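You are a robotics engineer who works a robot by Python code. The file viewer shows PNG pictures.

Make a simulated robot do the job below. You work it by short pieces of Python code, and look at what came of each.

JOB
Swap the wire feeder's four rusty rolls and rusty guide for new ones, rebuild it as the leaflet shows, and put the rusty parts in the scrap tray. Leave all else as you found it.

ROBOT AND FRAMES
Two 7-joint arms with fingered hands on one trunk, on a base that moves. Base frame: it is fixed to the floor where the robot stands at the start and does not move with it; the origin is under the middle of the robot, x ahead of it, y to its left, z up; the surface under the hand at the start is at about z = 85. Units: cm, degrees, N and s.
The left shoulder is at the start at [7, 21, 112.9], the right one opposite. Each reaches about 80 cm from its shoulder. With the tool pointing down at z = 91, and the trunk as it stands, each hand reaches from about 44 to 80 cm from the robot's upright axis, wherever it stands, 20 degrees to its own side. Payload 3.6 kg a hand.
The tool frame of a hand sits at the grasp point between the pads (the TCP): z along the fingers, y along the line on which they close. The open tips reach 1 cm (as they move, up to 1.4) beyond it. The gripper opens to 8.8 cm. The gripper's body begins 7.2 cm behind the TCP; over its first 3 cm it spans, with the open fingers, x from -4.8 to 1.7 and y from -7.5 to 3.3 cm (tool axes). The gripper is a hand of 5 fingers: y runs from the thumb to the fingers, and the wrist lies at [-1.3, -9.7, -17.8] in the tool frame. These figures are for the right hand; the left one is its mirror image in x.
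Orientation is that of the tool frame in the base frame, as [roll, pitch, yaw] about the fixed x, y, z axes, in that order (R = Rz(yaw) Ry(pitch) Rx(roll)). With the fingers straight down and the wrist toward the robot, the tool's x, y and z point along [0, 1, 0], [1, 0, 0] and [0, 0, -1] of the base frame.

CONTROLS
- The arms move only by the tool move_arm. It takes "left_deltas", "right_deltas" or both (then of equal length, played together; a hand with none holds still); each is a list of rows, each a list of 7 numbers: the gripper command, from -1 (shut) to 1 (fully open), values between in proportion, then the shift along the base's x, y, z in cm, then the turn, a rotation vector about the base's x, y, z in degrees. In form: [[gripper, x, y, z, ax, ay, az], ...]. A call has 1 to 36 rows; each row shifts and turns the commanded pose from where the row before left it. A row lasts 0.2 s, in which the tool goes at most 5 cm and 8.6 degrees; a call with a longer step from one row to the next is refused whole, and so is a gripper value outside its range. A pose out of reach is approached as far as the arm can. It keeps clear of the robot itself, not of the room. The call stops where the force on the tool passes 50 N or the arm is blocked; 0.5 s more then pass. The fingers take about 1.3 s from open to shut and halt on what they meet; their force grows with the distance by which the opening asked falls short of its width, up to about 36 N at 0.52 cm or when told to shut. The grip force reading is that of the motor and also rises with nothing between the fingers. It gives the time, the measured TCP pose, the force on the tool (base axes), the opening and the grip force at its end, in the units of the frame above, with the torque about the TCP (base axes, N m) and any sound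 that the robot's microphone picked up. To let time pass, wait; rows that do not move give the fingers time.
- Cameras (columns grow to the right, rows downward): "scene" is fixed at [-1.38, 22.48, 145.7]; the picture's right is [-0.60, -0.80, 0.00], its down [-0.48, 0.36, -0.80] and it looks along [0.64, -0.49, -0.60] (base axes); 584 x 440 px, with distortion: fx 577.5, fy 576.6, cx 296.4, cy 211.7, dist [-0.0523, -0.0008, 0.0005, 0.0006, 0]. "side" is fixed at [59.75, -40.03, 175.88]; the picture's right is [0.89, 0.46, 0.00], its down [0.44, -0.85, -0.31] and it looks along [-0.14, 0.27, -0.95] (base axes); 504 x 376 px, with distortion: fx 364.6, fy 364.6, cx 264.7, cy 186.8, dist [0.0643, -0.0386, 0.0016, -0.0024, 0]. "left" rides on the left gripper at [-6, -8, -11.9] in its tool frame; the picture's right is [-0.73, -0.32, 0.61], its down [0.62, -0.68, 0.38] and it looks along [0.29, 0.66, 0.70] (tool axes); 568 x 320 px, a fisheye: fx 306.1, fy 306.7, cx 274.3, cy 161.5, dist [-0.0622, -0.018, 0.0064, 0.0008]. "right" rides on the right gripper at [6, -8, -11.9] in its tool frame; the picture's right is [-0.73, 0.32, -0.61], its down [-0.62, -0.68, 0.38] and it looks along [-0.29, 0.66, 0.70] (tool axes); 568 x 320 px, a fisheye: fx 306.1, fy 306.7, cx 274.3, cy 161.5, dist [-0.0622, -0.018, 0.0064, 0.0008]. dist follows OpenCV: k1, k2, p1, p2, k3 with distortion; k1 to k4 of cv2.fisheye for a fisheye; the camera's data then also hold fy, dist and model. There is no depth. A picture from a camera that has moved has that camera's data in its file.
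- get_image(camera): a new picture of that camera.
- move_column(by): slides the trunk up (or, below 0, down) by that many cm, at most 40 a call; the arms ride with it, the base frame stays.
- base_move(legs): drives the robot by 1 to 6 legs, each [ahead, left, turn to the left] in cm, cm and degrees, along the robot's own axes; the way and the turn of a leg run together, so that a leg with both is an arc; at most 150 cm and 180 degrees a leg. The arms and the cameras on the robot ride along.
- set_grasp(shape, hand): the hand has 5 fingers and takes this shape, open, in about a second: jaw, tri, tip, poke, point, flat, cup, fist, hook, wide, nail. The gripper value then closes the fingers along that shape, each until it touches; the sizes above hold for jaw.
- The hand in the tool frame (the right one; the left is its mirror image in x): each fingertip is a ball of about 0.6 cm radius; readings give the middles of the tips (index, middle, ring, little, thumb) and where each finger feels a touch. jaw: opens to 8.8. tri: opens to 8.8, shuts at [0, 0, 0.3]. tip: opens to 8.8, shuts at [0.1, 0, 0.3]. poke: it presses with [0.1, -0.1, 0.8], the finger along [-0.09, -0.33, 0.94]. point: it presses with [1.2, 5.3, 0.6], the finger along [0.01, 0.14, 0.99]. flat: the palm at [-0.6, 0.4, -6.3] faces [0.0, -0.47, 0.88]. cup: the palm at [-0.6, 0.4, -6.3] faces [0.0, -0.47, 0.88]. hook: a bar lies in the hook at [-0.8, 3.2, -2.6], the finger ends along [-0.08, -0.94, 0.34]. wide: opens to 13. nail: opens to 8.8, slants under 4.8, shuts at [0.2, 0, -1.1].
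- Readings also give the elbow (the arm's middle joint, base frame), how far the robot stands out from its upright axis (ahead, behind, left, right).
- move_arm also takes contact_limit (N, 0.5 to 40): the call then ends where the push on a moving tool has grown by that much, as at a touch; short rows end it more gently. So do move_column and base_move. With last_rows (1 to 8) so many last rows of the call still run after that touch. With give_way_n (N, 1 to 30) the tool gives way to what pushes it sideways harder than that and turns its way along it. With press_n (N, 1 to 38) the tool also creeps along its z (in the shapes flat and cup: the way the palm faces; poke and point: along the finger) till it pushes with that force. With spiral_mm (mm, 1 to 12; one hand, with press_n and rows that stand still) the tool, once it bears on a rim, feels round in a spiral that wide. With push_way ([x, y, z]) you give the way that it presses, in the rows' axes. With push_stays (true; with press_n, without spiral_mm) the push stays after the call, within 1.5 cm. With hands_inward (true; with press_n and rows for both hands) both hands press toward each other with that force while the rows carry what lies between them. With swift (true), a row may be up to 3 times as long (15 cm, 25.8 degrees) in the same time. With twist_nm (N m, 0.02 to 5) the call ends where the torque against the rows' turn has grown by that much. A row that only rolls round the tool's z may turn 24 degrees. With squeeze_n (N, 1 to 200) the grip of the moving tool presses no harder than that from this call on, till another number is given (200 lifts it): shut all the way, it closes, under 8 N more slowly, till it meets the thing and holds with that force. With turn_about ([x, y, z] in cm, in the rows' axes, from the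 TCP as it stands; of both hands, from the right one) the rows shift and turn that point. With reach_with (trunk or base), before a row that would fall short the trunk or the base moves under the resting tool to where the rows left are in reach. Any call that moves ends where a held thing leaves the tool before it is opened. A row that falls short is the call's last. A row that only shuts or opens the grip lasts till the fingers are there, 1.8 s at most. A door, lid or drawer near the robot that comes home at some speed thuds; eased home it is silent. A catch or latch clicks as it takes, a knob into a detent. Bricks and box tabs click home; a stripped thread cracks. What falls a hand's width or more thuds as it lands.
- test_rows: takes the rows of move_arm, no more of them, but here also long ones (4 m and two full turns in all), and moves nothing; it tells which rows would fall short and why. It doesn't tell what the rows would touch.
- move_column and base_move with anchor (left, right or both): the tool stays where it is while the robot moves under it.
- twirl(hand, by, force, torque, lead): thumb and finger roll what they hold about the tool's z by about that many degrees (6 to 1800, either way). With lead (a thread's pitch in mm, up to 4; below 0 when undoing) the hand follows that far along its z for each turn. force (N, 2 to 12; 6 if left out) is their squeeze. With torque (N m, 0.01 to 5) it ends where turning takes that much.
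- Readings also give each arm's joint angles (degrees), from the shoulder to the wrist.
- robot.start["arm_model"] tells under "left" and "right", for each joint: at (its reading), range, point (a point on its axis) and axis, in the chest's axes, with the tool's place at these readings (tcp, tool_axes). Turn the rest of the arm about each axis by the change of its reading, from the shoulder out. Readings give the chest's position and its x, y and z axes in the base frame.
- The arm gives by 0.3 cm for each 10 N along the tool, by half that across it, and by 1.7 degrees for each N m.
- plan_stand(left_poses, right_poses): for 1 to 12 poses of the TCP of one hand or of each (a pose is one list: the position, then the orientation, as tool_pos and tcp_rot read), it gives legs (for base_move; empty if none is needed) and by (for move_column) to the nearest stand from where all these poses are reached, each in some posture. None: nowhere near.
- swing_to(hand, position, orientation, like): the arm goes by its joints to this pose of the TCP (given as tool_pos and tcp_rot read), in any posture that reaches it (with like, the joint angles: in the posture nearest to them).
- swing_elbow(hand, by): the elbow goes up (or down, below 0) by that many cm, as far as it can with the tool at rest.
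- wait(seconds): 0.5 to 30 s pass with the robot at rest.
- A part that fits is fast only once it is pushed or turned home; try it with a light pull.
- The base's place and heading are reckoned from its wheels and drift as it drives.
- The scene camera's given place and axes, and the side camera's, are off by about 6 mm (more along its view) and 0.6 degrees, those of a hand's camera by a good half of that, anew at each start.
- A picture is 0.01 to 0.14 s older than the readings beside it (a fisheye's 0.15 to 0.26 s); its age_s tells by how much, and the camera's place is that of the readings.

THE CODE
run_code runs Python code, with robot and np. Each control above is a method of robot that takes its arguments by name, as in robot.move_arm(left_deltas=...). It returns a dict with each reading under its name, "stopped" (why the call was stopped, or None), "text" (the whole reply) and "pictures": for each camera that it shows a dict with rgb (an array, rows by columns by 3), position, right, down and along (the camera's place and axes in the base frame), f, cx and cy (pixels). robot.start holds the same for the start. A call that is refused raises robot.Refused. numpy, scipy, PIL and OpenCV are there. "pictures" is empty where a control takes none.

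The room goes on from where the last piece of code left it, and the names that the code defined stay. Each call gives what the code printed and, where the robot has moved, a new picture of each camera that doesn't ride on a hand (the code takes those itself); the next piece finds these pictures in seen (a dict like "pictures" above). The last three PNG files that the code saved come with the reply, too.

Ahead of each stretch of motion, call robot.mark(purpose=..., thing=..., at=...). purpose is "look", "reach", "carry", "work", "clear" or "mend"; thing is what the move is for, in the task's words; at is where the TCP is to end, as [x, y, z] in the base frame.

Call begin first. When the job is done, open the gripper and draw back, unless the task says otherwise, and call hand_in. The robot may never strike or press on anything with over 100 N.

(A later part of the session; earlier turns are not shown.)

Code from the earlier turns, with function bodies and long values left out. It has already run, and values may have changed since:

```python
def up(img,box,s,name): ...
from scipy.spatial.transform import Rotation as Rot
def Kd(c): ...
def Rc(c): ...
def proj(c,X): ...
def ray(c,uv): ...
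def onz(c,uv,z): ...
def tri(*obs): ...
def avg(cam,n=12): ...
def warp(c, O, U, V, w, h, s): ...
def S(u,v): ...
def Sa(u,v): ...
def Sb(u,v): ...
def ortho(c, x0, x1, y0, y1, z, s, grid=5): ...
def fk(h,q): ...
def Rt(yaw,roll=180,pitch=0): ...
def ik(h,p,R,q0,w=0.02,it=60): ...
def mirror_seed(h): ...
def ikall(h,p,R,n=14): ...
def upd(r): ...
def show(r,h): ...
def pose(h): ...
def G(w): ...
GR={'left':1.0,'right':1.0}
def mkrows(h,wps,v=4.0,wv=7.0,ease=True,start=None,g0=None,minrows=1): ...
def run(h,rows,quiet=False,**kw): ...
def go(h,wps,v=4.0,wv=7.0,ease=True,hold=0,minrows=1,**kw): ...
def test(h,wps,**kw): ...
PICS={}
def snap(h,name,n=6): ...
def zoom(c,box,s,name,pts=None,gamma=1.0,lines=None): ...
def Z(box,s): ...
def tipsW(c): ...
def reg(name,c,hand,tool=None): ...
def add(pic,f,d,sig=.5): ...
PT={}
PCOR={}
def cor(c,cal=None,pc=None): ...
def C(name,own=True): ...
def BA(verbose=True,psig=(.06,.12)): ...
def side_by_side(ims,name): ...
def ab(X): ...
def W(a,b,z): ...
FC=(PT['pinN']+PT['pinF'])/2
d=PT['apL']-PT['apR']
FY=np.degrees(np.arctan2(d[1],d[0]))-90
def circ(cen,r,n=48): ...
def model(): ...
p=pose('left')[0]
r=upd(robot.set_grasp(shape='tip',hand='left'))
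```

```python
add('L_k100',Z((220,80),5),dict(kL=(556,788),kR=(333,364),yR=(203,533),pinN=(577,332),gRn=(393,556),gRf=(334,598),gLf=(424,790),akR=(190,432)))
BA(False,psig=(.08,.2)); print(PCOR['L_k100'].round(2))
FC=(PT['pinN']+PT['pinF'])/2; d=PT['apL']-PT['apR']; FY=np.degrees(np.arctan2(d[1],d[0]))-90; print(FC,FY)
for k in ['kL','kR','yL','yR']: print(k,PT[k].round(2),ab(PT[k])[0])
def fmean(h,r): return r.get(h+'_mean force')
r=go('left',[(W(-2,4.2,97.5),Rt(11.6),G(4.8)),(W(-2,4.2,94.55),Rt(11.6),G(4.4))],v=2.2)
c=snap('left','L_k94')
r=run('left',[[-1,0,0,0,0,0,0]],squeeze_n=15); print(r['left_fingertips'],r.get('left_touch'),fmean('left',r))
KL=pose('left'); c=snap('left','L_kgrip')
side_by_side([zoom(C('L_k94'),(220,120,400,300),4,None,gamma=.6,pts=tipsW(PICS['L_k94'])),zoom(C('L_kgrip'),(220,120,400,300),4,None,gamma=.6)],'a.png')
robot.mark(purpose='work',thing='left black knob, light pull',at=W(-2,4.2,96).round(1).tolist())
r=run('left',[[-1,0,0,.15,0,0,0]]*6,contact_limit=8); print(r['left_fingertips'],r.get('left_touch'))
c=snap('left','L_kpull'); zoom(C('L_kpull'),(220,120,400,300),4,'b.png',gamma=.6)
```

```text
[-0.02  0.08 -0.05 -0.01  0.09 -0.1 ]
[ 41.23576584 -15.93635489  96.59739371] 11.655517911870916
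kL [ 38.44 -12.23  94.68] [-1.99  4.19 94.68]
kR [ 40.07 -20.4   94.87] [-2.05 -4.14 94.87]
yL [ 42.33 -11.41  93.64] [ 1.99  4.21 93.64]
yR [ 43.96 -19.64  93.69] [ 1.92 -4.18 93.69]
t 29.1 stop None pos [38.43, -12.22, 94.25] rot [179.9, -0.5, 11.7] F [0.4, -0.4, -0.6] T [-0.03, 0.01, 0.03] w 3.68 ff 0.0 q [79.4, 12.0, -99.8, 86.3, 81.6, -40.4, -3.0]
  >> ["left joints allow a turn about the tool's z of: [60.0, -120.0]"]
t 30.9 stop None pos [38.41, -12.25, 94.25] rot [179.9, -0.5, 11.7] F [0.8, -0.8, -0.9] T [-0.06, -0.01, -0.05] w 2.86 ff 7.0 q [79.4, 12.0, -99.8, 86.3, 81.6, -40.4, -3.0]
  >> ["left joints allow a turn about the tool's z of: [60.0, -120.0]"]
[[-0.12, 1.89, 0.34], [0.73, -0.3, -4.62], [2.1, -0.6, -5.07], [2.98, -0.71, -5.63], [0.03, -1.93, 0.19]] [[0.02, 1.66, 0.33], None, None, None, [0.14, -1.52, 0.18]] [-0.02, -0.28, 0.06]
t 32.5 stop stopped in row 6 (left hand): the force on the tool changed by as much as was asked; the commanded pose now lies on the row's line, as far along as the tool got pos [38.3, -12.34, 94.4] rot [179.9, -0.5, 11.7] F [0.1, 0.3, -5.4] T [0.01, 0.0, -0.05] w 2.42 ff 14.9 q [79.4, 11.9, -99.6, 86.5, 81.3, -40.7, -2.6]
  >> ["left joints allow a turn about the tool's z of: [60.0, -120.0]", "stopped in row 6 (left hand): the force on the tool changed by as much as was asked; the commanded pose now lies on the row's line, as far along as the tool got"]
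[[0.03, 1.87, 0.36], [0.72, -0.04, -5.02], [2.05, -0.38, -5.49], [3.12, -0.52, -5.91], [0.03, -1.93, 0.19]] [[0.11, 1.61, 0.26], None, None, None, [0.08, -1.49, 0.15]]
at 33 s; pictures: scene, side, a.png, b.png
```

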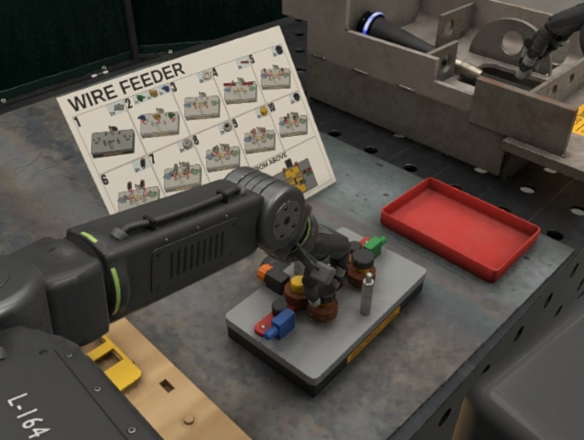

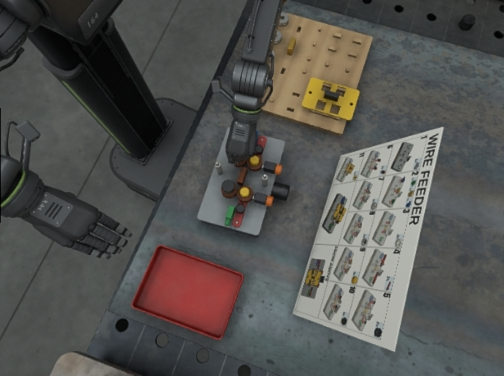

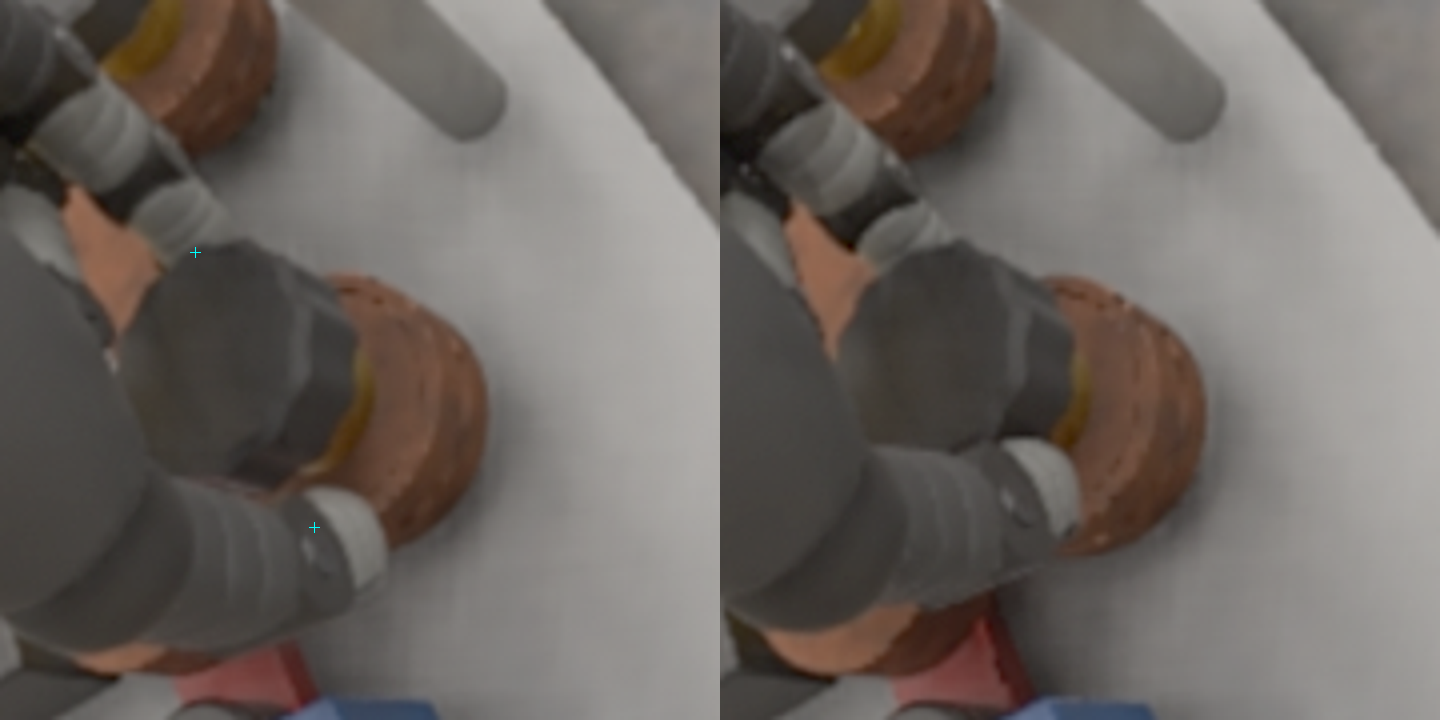

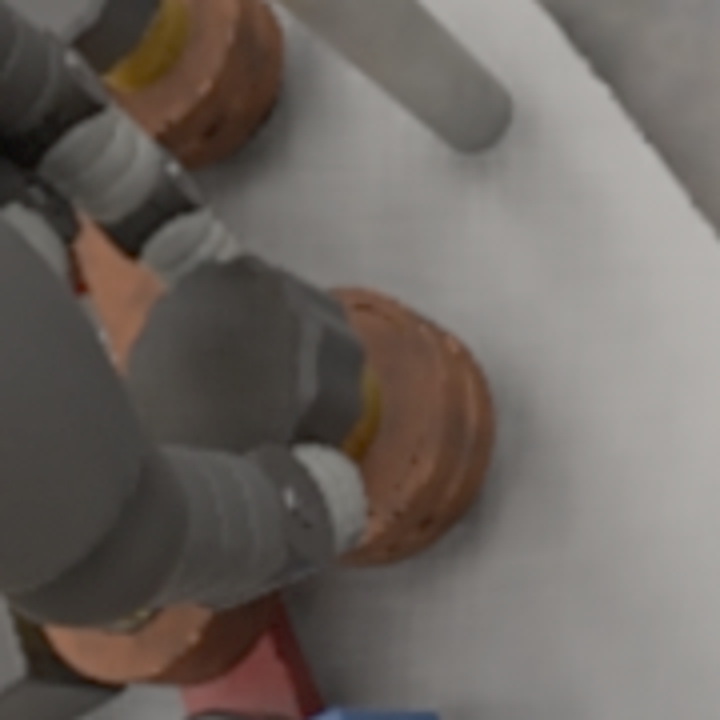

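```python
r=run('left',[[-1,0,0,.15,0,0,0]]*7,contact_limit=10,squeeze_n=25); print(r['left_fingertips'],r.get('left_touch'))
c=snap('left','L_kpull2'); side_by_side([zoom(C('L_kpull'),(220,120,400,300),4,None,gamma=.6),zoom(C('L_kpull2'),(220,120,400,300),4,None,gamma=.6)],'a.png')
```

```text
t 34.3 stop stopped in row 6 (left hand): the force on the tool changed by as much as was asked; the commanded pose now lies on the row's line, as far along as the tool got pos [38.31, -12.36, 94.41] rot [-179.9, -0.4, 11.6] F [-0.3, 0.9, -4.2] T [-0.01, 0.0, -0.01] w 2.15 ff 25.2 q [79.3, 11.9, -99.4, 86.5, 81.1, -40.9, -2.6]
  >> ["left joints allow a turn about the tool's z of: [60.0, -120.0]", "stopped in row 6 (left hand): the force on the tool changed by as much as was asked; the commanded pose now lies on the row's line, as far along as the tool got"]
[[-0.18, 1.73, 0.3], [0.72, -0.04, -5.02], [2.05, -0.38, -5.49], [3.12, -0.52, -5.91], [0.03, -1.93, 0.19]] [[-0.01, 1.5, 0.23], None, None, None, [0.03, -1.45, 0.25]]
at 34 s; pictures: scene, side, a.png
```

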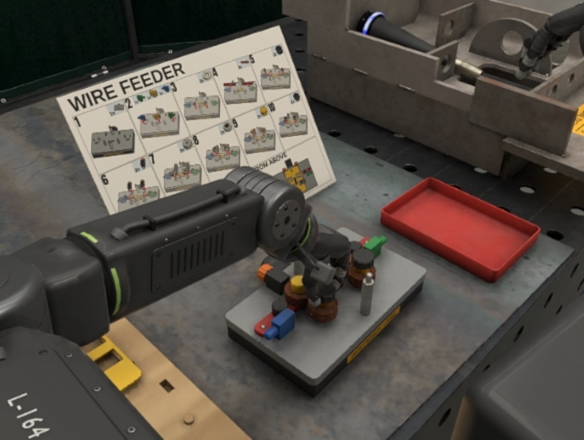

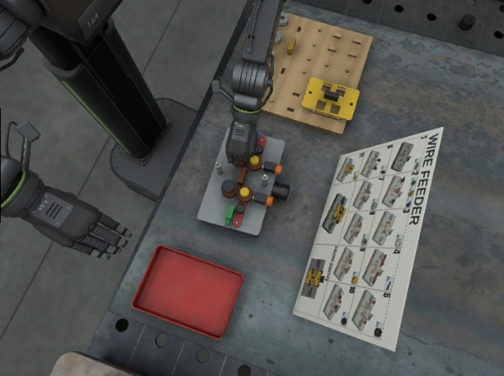

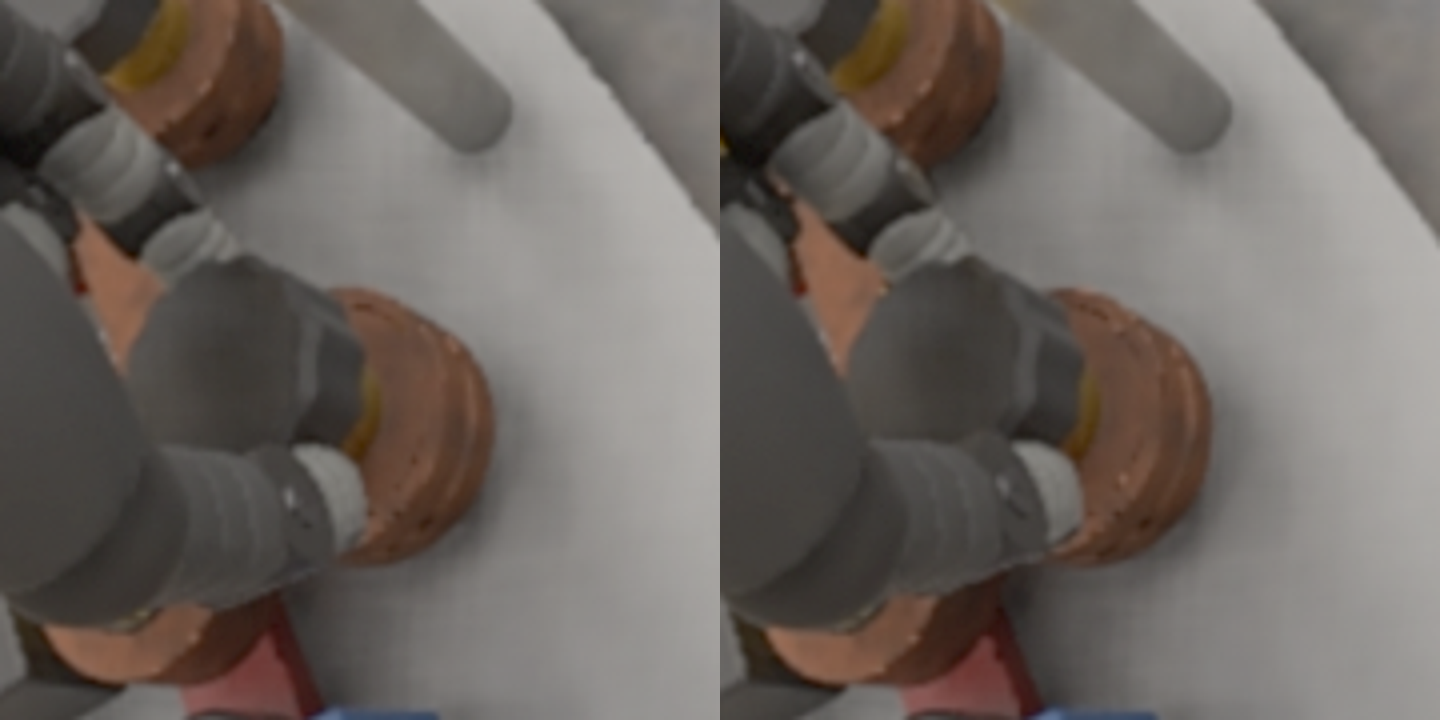

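```python
robot.mark(purpose='work',thing='left black knob, undo it',at=W(-2,4.2,94.4).round(1).tolist())
r=run('left',[[-1,0.05,0.05,-.1,0,0,2]]+[[-1,0,0,0,0,0,4]]*7,twist_nm=0.4); print(r['left_fingertips'],r.get('left_touch'))
c=snap('left','L_kturn'); side_by_side([zoom(C('L_kpull2'),(220,120,400,300),4,None,gamma=.6),zoom(C('L_kturn'),(220,120,400,300),4,None,gamma=.6)],'a.png')
```

```text
t 36.5 stop None pos [38.31, -12.24, 94.44] rot [179.9, -0.2, 41.5] F [-1.2, 0.6, 0.2] T [0.01, 0.04, -0.02] w 2.35 ff 11.5 q [77.7, 11.3, -99.0, 94.9, 48.9, -52.2, 48.9]
  >> ["left joints allow a turn about the tool's z of: [90.0, -90.0]"]
[[0.03, 1.85, 0.28], [0.72, -0.04, -5.02], [2.08, -0.38, -5.51], [3.08, -0.39, -6.03], [-0.32, -1.89, 0.26]] [[0.07, 1.42, 0.3], None, None, None, [-0.01, -1.56, 0.33]]
at 36 s; pictures: scene, side, a.png
```

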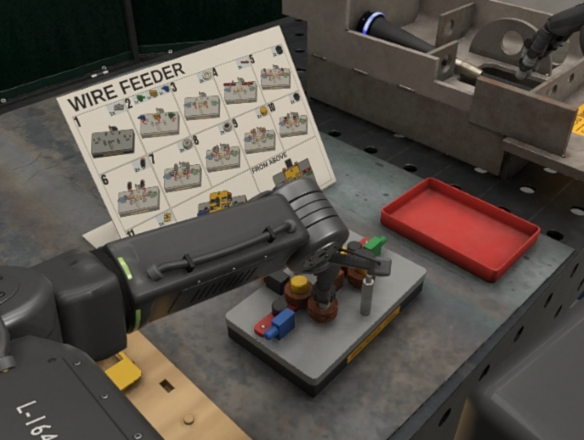

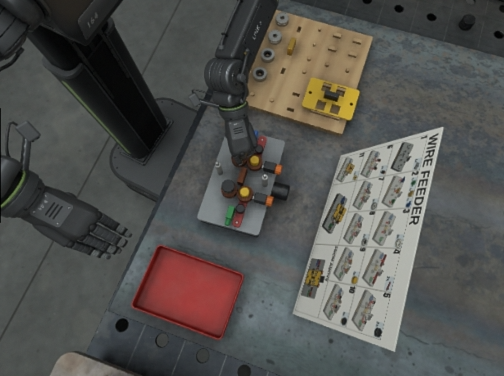

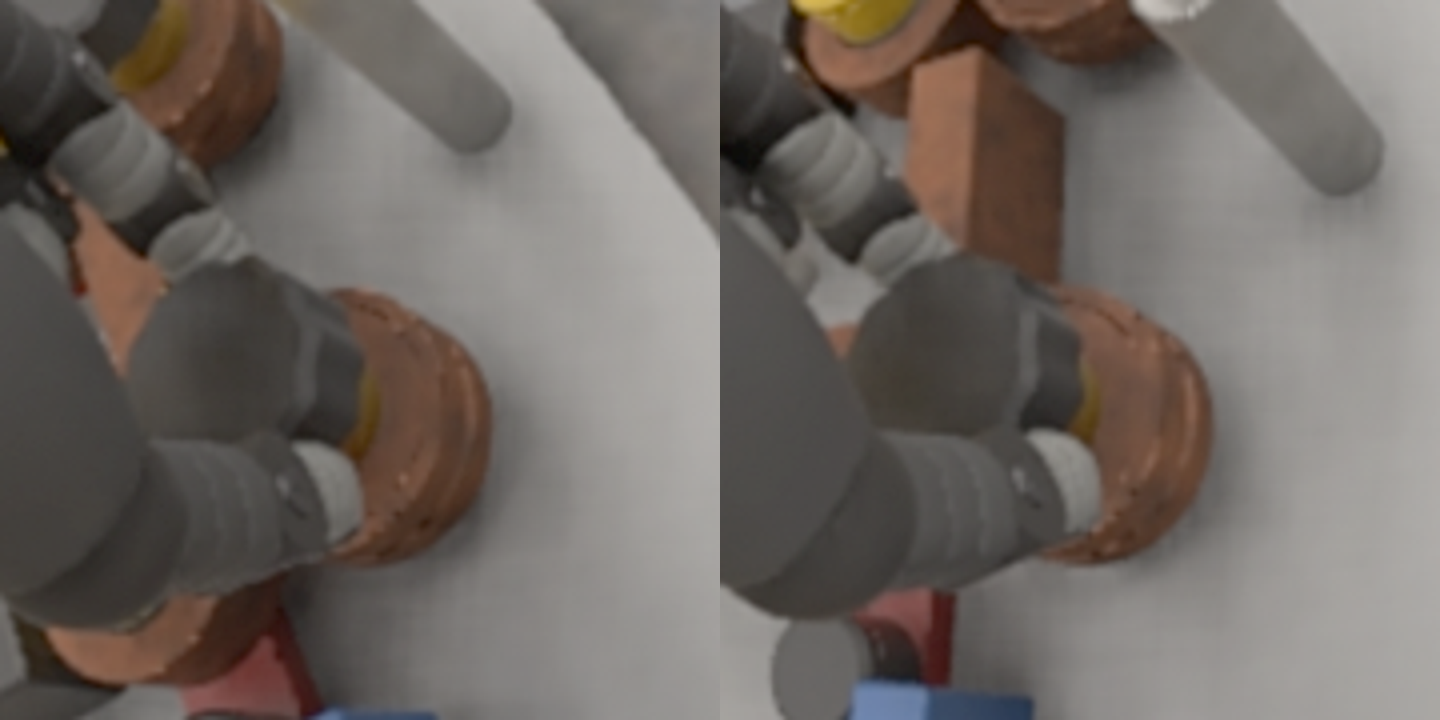

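```python
def twirl(h,**kw):
    r=upd(robot.twirl(hand=h,**kw)); show(r,h)
    print('  >>',[l for l in r['text'].split('\n') if not any(l.startswith(k) for k in ('clock','left_','right_','trunk','robot x','stands','chest'))]); print(r[h+'_fingertips'],r.get(h+'_touch')); return r
r=twirl('left',by=-360,lead=-2,force=8)
c=snap('left','L_ktw1'); side_by_side([zoom(C('L_kturn'),(220,120,400,300),4,None,gamma=.6),zoom(C('L_ktw1'),(220,120,400,300),4,None,gamma=.6)],'a.png')
```

```text
t 79.3 stop None pos [38.52, -12.21, 94.77] rot [179.9, -0.3, 101.4] F [-0.6, 0.7, 0.6] T [-0.02, -0.01, 0.01] w 3.46 ff 0.0 q [89.6, -7.6, -112.6, 87.1, 54.9, -81.4, 116.0]
  >> ['fingers rolled: -360.0', 'strokes: 4']
[[0.06, 2.35, 0.34], [0.67, -0.4, -3.99], [2.09, -0.58, -4.7], [3.11, -0.74, -5.32], [0.05, -2.37, 0.31]] None
at 79 s; pictures: scene, side, a.png
```

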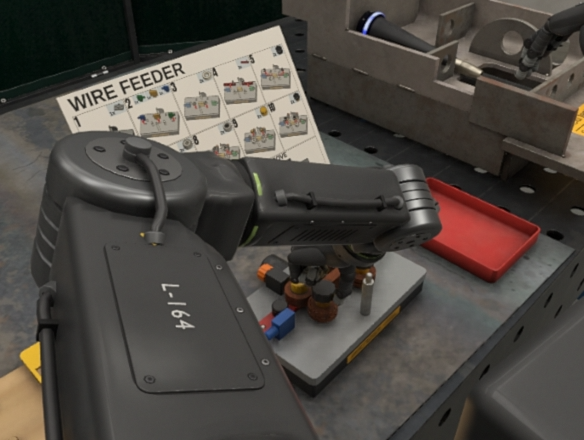

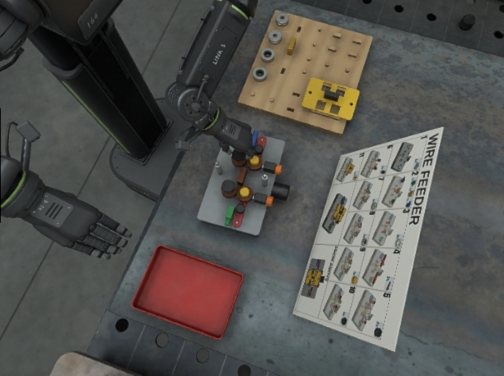

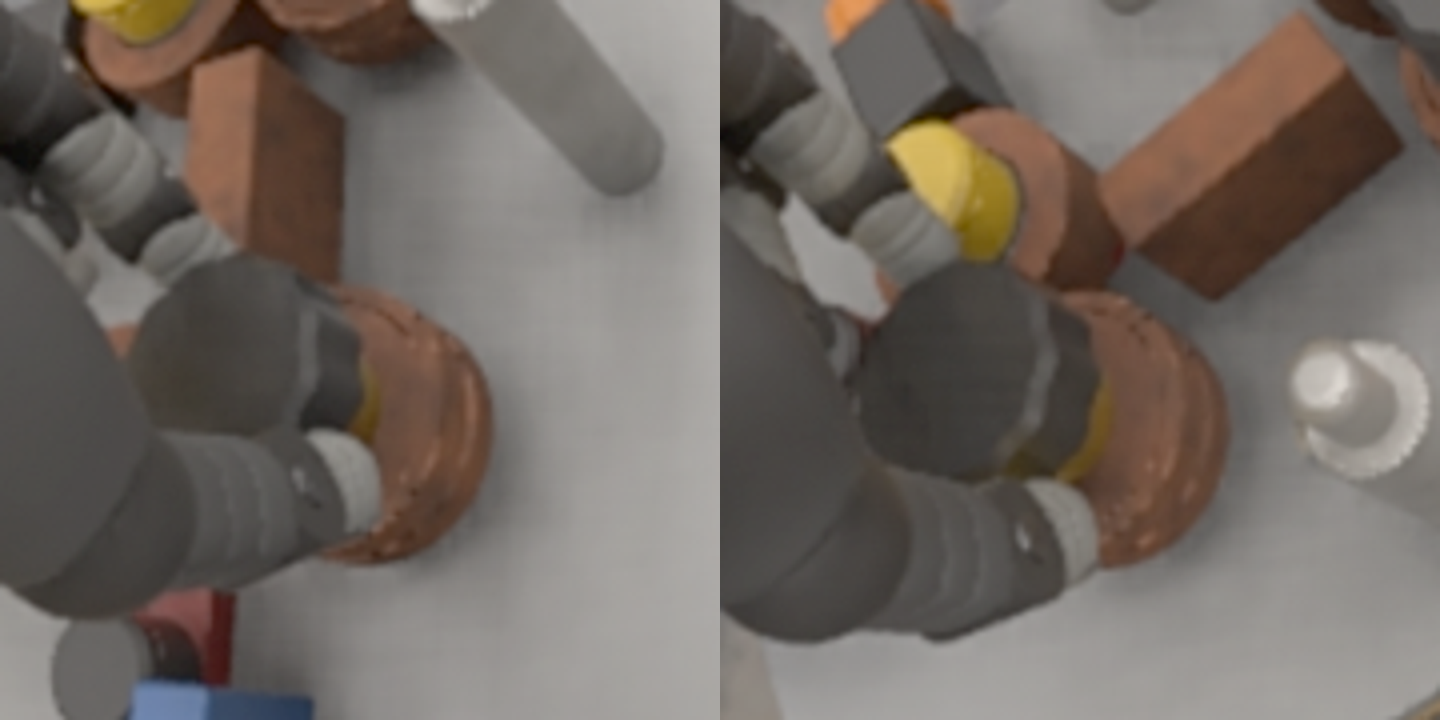

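```python
snap('scene','s3',10)
def kn(z,sb=1): return [circ(W(-2,4.2*sb,z),1.5),circ(W(-2,4.2*sb,92.3),2.0),circ(W(-2,4.2*sb,92.3),1.0)]
side_by_side([zoom(C('scene2'),(295,270,350,330),12,None,gamma=.6,lines=kn(94.75)),zoom(C('s3'),(295,270,350,330),12,None,gamma=.6,lines=kn(94.75))],'a.png')
side_by_side([zoom(C('L_kturn'),(240,160,360,280),6,None,gamma=.6,lines=kn(94.75)),zoom(C('L_ktw1'),(240,160,360,280),6,None,gamma=.6,lines=kn(94.75))],'b.png')
```

```text
at 79 s; pictures: a.png, b.png
```

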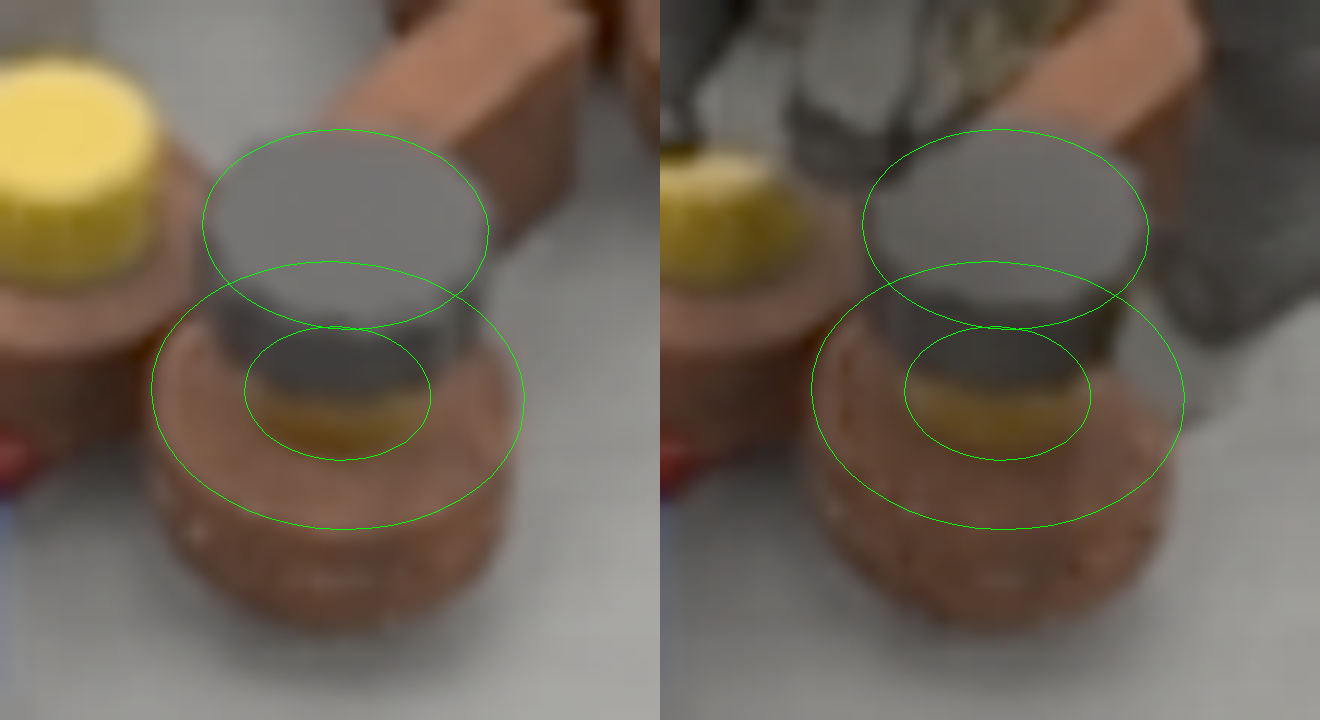

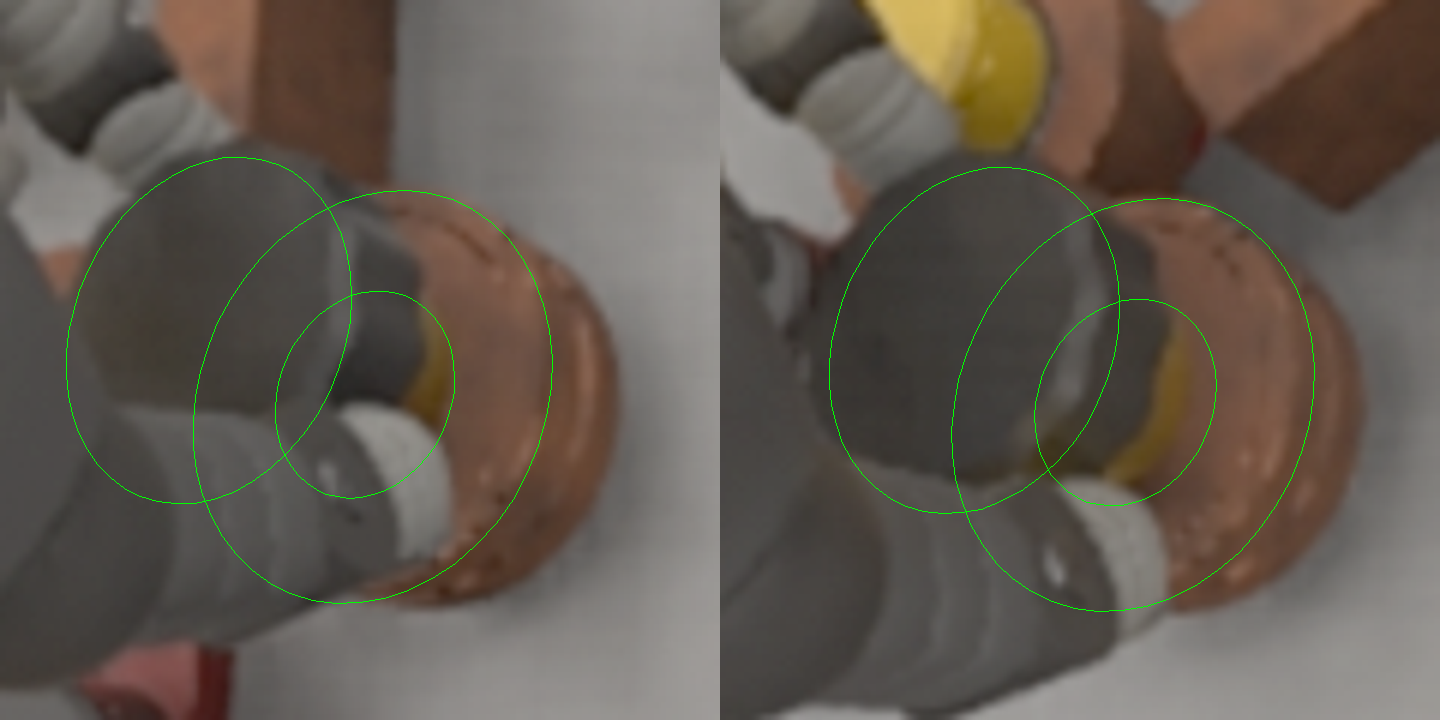

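```python
CMD={}
def sync(h):
    p,R=pose(h); CMD[h]=(p.copy(),R.copy())
def run(h,rows,quiet=False,**kw):
    r=upd(robot.move_arm(**{h+'_deltas':rows},**kw)); GR[h]=rows[-1][0]
    p,R=CMD[h]
    for w in rows: p=p+np.array(w[1:4]); R=Rot.from_rotvec(np.radians(w[4:7])).as_matrix()@R
    pm,Rm=pose(h)
    if r['stopped'] or 'press_n' in kw or 'give_way_n' in kw or np.linalg.norm(pm-p)>.8:
        yaw_off=abs(np.degrees(Rot.from_matrix(Rm@R.T).as_rotvec())).max()
        if yaw_off>1.2: R=Rt(np.degrees(np.arctan2(Rm[1,0],Rm[0,0]))) if Rm[2,2]<-.9995 else Rm
        if np.linalg.norm((pm-p)[:2])>.3 or 'spiral_mm' in kw or 'give_way_n' in kw: p=pm.copy()
        else: p=np.array([p[0],p[1],pm[2]])
    CMD[h]=(p,R)
    if not quiet: show(r,h)
    extra=[l for l in r['text'].split('\n') if not any(l.startswith(k) for k in ('clock','left_','right_','left joints allow','right joints allow','trunk','robot x','stands','chest')) and l!=r['stopped']]
    if extra: print('  >>',extra)
    return r
def show(r,h):
    s=r['stopped']; s=s and s[:70]
    print('t',r['clock'],'stop',s,'pos',r[h+'_tool_pos'],'rot',r[h+'_tcp_rot'],'F',r.get(h+'_mean force') or r[h+'_wrist_force'],'T',r[h+'_wrist_torque'],'w',r[h+'_width'],'ff',r[h+'_finger_force'],'q',np.round(r[h+'_joint angles']).astype(int).tolist())
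def go(h,wps,v=4.0,wv=7.0,ease=True,hold=0,minrows=1,**kw):
    rows=mkrows(h,wps,v,wv,ease,start=CMD[h],minrows=minrows); rows+= [[rows[-1][0],0,0,0,0,0,0]]*hold
    return run(h,rows,**kw)
def yawof(h): R=CMD[h][1]; return np.degrees(np.arctan2(R[1,0],R[0,0]))
def spin(g,deg,step=13):
    n=max(1,int(np.ceil(abs(deg)/step+1))); w=np.ones(n)
    if n>=3: w[0]=.5; w[-1]=.5
    return [[g,0,0,0,0,0,float(deg*x/w.sum())] for x in w]
def fixrow(h,g,p,zonly=False):
    d=np.array(p)-CMD[h][0]; return [[g]+d.tolist()+[0,0,0]]
sync('right'); CMD['left']=(pose('left')[0],Rt(101.4))
KAX=np.array([38.44,-12.23])
robot.mark(purpose='work',thing='left black knob, undo it',at=[38.4,-12.2,95.0])
rows=fixrow('left',G(4.8),[*KAX,94.7])+spin(G(4.8),(FY-45)-yawof('left'))
print(robot.test_rows(left_deltas=rows)['text'][:200])
r=run('left',rows)
c=snap('left','L_k_m45'); zoom(C('L_k_m45'),(220,100,440,320),5,'a.png',gamma=.6,lines=kn(94.9))
```

```text
every row is in reach
left fingertips at the last pose, as now bent (base frame): [[37.2, -14.1, 94.3], [39.2, -12.3, 98.6], [40.5, -12.9, 99.3], [41.4, -13.3, 100.0], [39.8, -10.2, 94.3]]
t 82.6 stop None pos [38.41, -12.3, 94.79] rot [179.7, -0.1, -33.4] F [0.3, 0.0, 0.2] T [0.01, 0.02, -0.01] w 4.83 ff 0.2 q [78, 1, -96, 60, 119, -65, -75]
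at 83 s; pictures: scene, side, a.png
```

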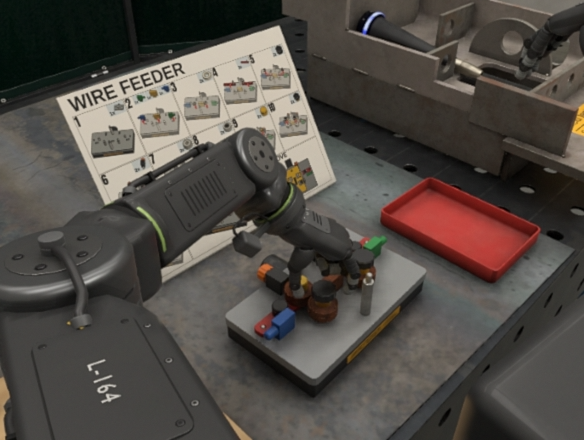

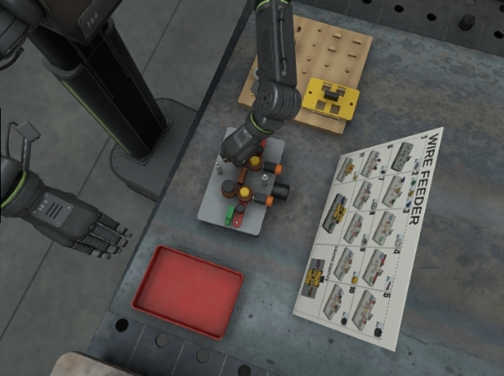

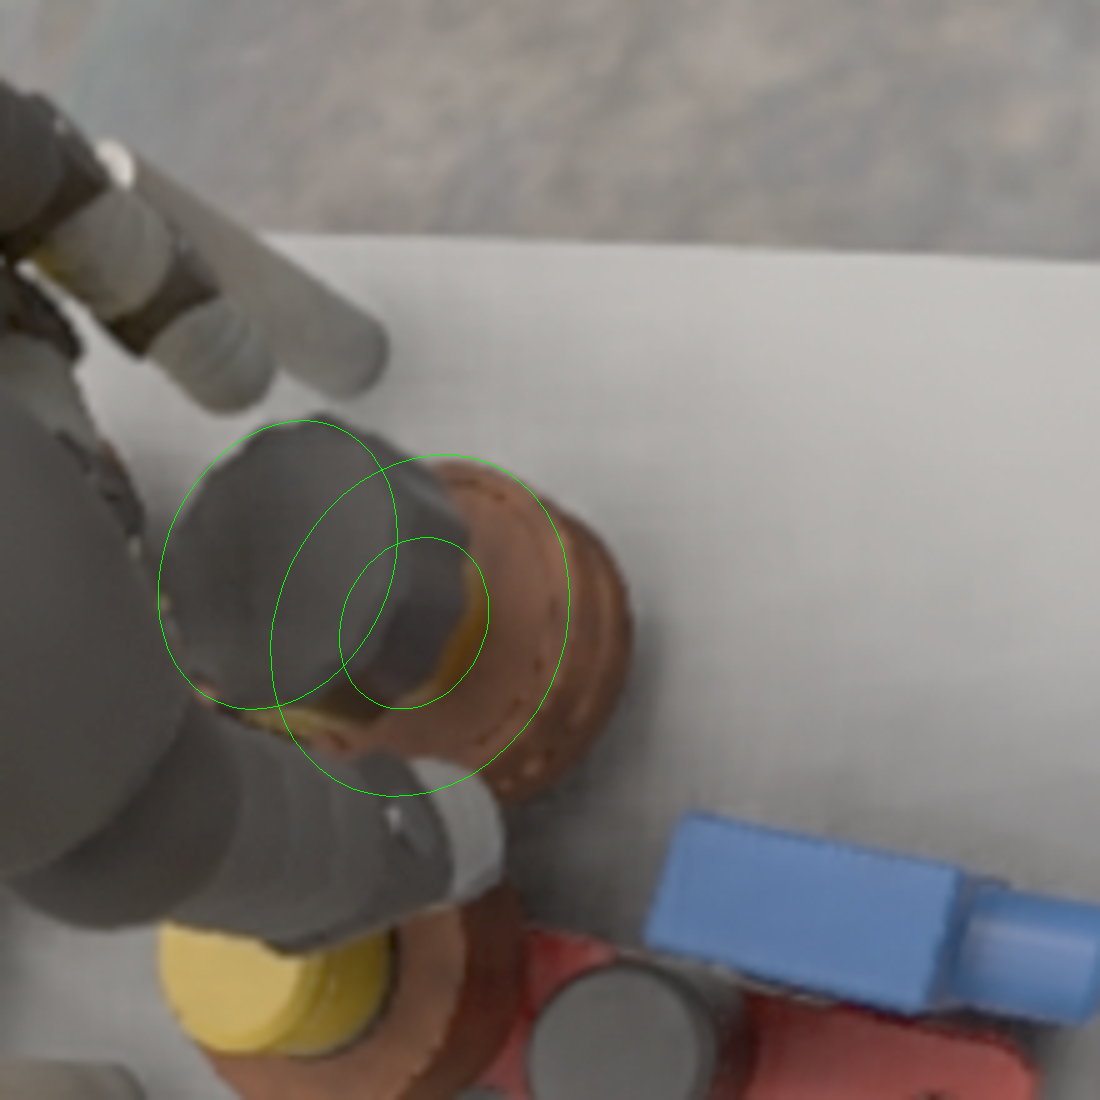

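```python
r=run('left',[[-1,0,0,0,0,0,0]],squeeze_n=12); print(r['left_fingertips'],r.get('left_touch'))
r=run('left',spin(-1,120),press_n=3,push_way=[0,0,1]); print(r['left_fingertips'],r.get('left_touch'))
c=snap('left','L_ks'); zoom(C('L_ks'),(220,100,440,320),4,'a.png',gamma=.6,lines=kn(94.9))
```

```text
t 84.5 stop None pos [38.42, -12.18, 94.67] rot [179.7, -0.1, -33.4] F [-0.34, -0.09, -0.05] T [0.0, -0.02, -0.02] w 2.62 ff 11.6 q [78, 1, -96, 60, 119, -65, -75]
[[0.02, 1.84, 0.2], [0.74, -0.35, -4.52], [2.04, -0.57, -5.12], [3.01, -0.71, -5.62], [0.04, -1.99, 0.16]] [[0.13, 1.47, 0.28], None, None, None, [0.07, -1.6, 0.25]]
t 87.4 stop None pos [38.48, -12.24, 94.85] rot [179.6, -0.3, 86.6] F [0.5, -3.8, -0.3] T [-0.02, 0.05, -0.02] w 2.62 ff 11.9 q [83, 0, -105, 93, 44, -80, 100]
[[0.02, 1.84, 0.2], [0.8, -0.14, -4.94], [2.12, -0.41, -5.45], [3.07, -0.56, -5.85], [-0.21, -2.04, 0.14]] [[-0.01, 1.47, 0.25], None, None, None, [-0.14, -1.56, 0.17]]
at 87 s; pictures: scene, side, a.png
```

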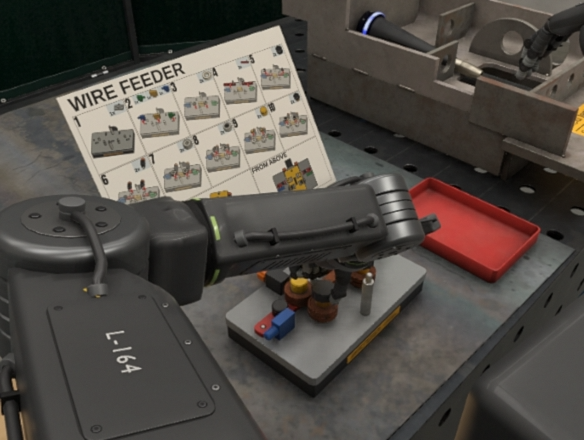

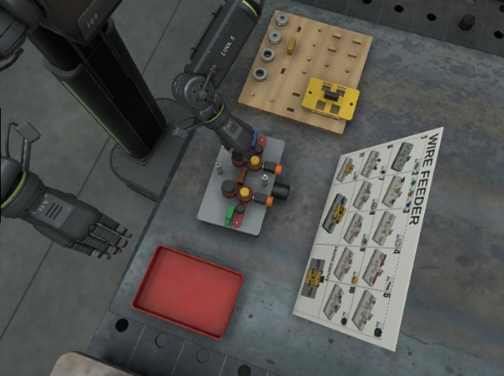

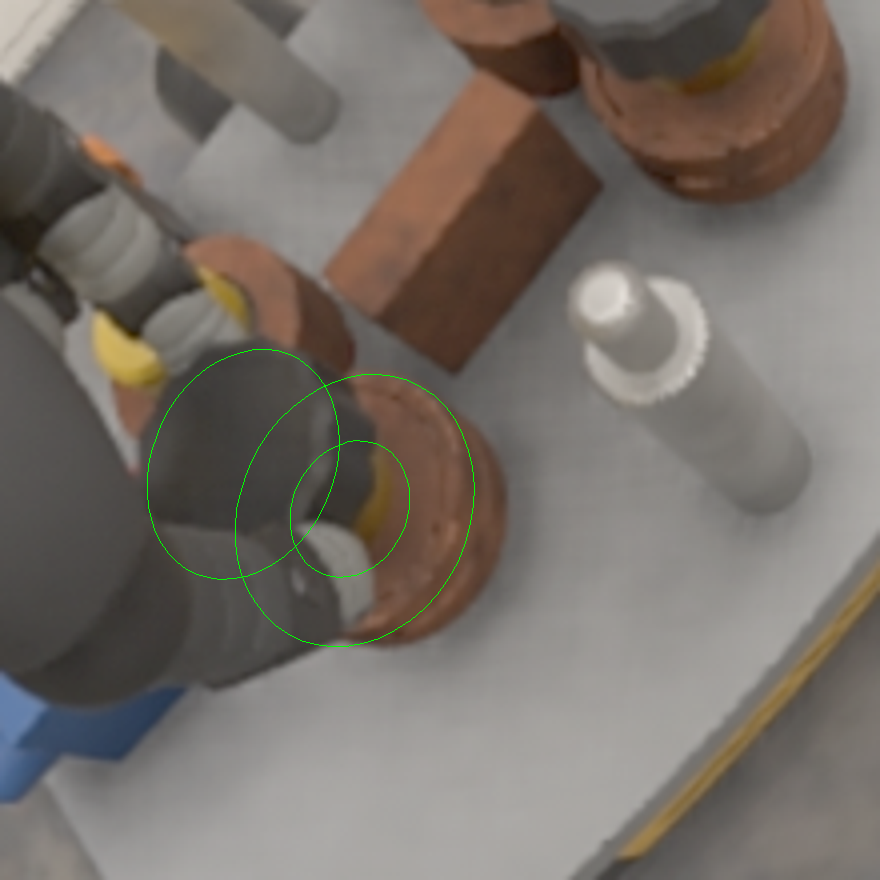

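```python
def undo(h,ax,z0,lo,hi,wopen,nmax,pitch=.15,sq=12):
    """z0: TCP height for the next grip. strokes from yaw lo to hi. returns (off, z0, degrees)"""
    tot=0
    for i in range(nmax):
        if abs(yawof(h)-lo)>3:
            rows=[[G(wopen),0,0,0,0,0,0]] if GR[h]<-.9 else []
            sp=spin(G(wopen),lo-yawof(h)); d=np.array([*ax,z0])-CMD[h][0]
            rows+=[[G(wopen),*d,0,0,0]]+sp
            r=run(h,rows,quiet=True)
            if r['stopped']: show(r,h); return None,z0,tot
        r=run(h,[[-1,0,0,0,0,0,0]],squeeze_n=sq,quiet=True); za=pose(h)[0][2]; tp=r.get(h+'_touch'); fa=r.get(h+'_mean force')
        r=run(h,spin(-1,hi-lo),press_n=3,push_way=[0,0,1],quiet=True); zb=pose(h)[0][2]; tot+=hi-lo
        print(i,'t',r['clock'],'z %.2f->%.2f'%(za,zb),'xy',r[h+'_tool_pos'][:2],'F',fa,r[h+'_wrist_force'],'T',r[h+'_wrist_torque'][2],'w',r[h+'_width'],r[h+'_finger_force'],r['stopped'])
        z0+=pitch*(hi-lo)/360
        if r['stopped']: return None,z0,tot
        if zb-za>.55: return True,z0,tot
    return False,z0,tot
off,z0,tot=undo('left',KAX,94.72,-28,87,4.3,5); print(off,z0,tot)
c=snap('left','L_ks'); zoom(C('L_ks'),(220,100,440,320),4,'a.png',gamma=.6,lines=kn(94.75))
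snap('scene','s3',6); zoom(C('s3'),(285,255,360,330),10,'b.png',gamma=.6,lines=kn(94.75))
```

```text
0 t 95.8 z 94.72->95.04 xy [38.46, -12.08] F [-0.35, -0.11, 0.14] [1.9, -4.2, -3.2] T 0.03 w 2.59 12.5 None
1 t 104.3 z 94.85->94.86 xy [38.37, -12.24] F [-0.26, 0.07, 0.06] [0.0, -4.4, -0.7] T -0.01 w 2.42 12.9 None
2 t 112.6 z 94.87->94.98 xy [38.48, -12.25] F [-0.49, -0.21, 0.14] [1.1, -1.9, -2.9] T 0.03 w 2.47 11.6 None
3 t 121.1 z 94.95->95.03 xy [38.46, -12.37] F [-0.01, 0.27, 0.06] [0.6, 0.0, -0.7] T 0.01 w 2.46 11.9 None
4 t 129.5 z 94.83->95.03 xy [38.47, -12.35] F [-0.46, -0.12, 0.05] [2.6, -2.5, -2.3] T -0.05 w 2.34 11.7 None
False 94.95958333333333 575
at 129 s; pictures: scene, side, a.png, b.png
```

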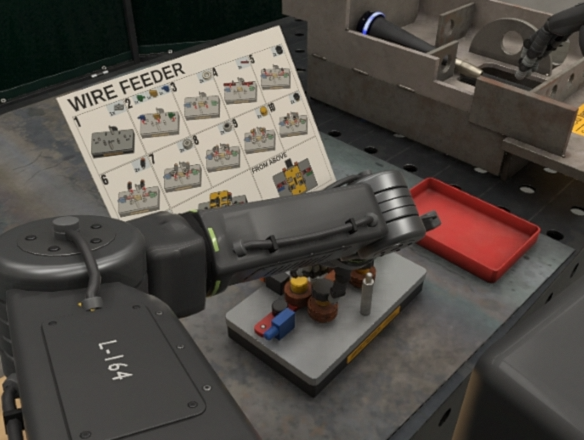

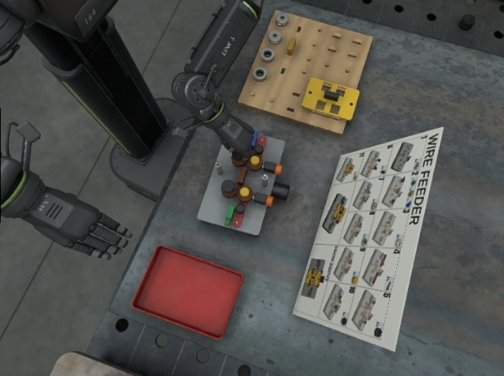

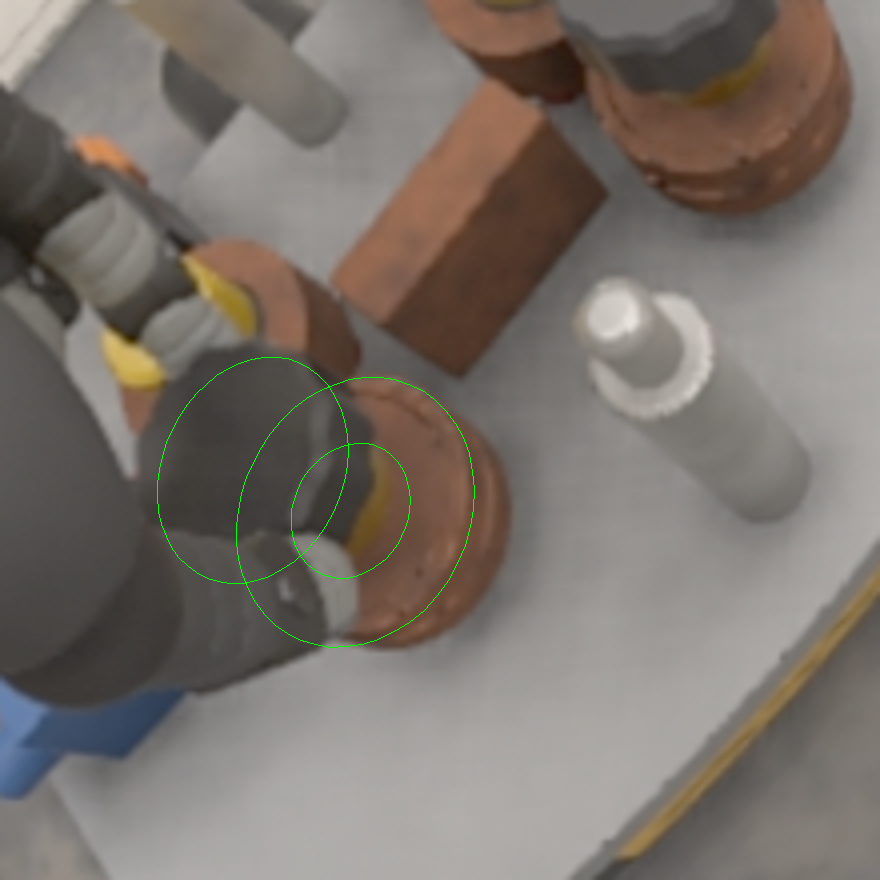

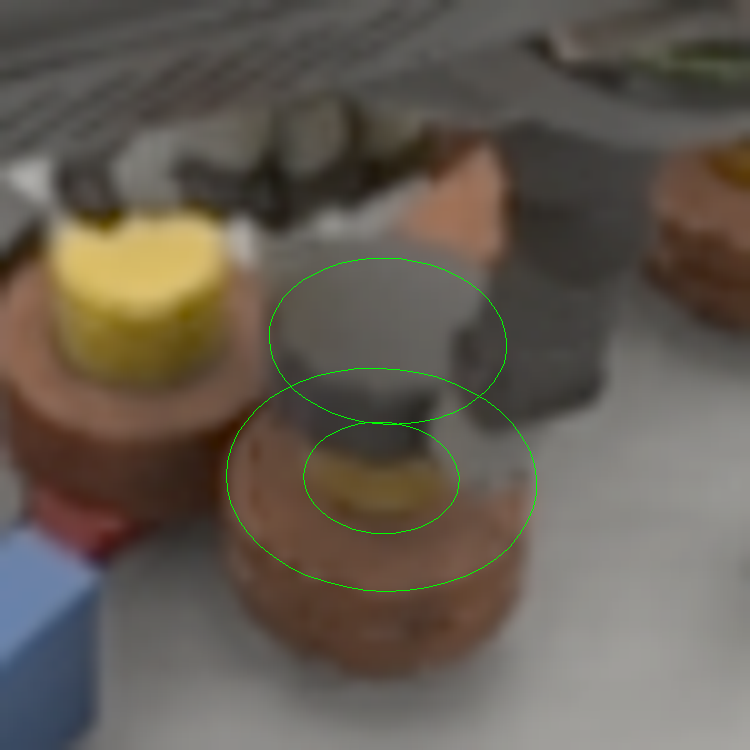

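```python
def undo(h,ax,z0,lo,hi,wopen,nmax,pitch=.125,sq=12,pull=4.5):
    tot=0
    for i in range(nmax):
        if abs(yawof(h)-lo)>3:
            rows=[[G(wopen),0,0,0,0,0,0]] if GR[h]<-.9 else []
            sp=spin(G(wopen),lo-yawof(h),14); d=np.array([*ax,z0])-CMD[h][0]
            rows+=[[G(wopen),*d,0,0,0]]+sp
            r=run(h,rows,quiet=True)
            if r['stopped']: show(r,h); return None,z0,tot
        r=run(h,[[-1,0,0,0,0,0,0]],squeeze_n=sq,quiet=True); za=pose(h)[0][2]; tp=r.get(h+'_touch'); fa=r.get(h+'_mean force')
        r=run(h,spin(-1,hi-lo),press_n=pull,push_way=[0,0,1],quiet=True); zb=pose(h)[0][2]; tot+=hi-lo
        print(i,'t',r['clock'],'z %.2f->%.2f'%(za,zb),'xy',r[h+'_tool_pos'][:2],'F',fa,r[h+'_wrist_force'],'T',r[h+'_wrist_torque'][2],'w',r[h+'_width'],r[h+'_finger_force'],r['stopped'])
        z0+=pitch*(hi-lo)/360
        if r['stopped']: return None,z0,tot
        if zb-za>.6: return True,z0,tot
    return False,z0,tot
off,z0,tot=undo('left',KAX,94.92,-28,87,4.3,4); print(off,z0,tot)
c=snap('left','L_ks'); zoom(C('L_ks'),(220,100,440,320),4,'a.png',gamma=.6,lines=kn(94.75))
snap('scene','s3',6); zoom(C('s3'),(285,235,360,330),9,'b.png',gamma=.6,lines=kn(94.75))
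```

```text
0 t 137.9 z 94.99->95.18 xy [38.5, -12.24] F [-0.75, -0.33, 0.1] [2.9, -3.8, -3.2] T -0.05 w 2.36 11.9 None
1 t 146.0 z 95.10->95.21 xy [38.32, -12.25] F [-0.19, 0.3, -0.02] [1.8, -1.1, -1.5] T -0.06 w 2.54 11.9 None
2 t 154.2 z 95.08->95.28 xy [38.42, -12.23] F [-0.17, -0.32, -0.02] [1.6, -1.4, -2.3] T -0.01 w 2.33 12.2 None
3 t 162.5 z 95.18->95.71 xy [38.55, -12.25] F [-0.13, -0.68, 0.05] [0.5, -0.5, 0.5] T -0.03 w 2.23 12.1 None
False 95.07972222222223 460
at 162 s; pictures: scene, side, a.png, b.png
```

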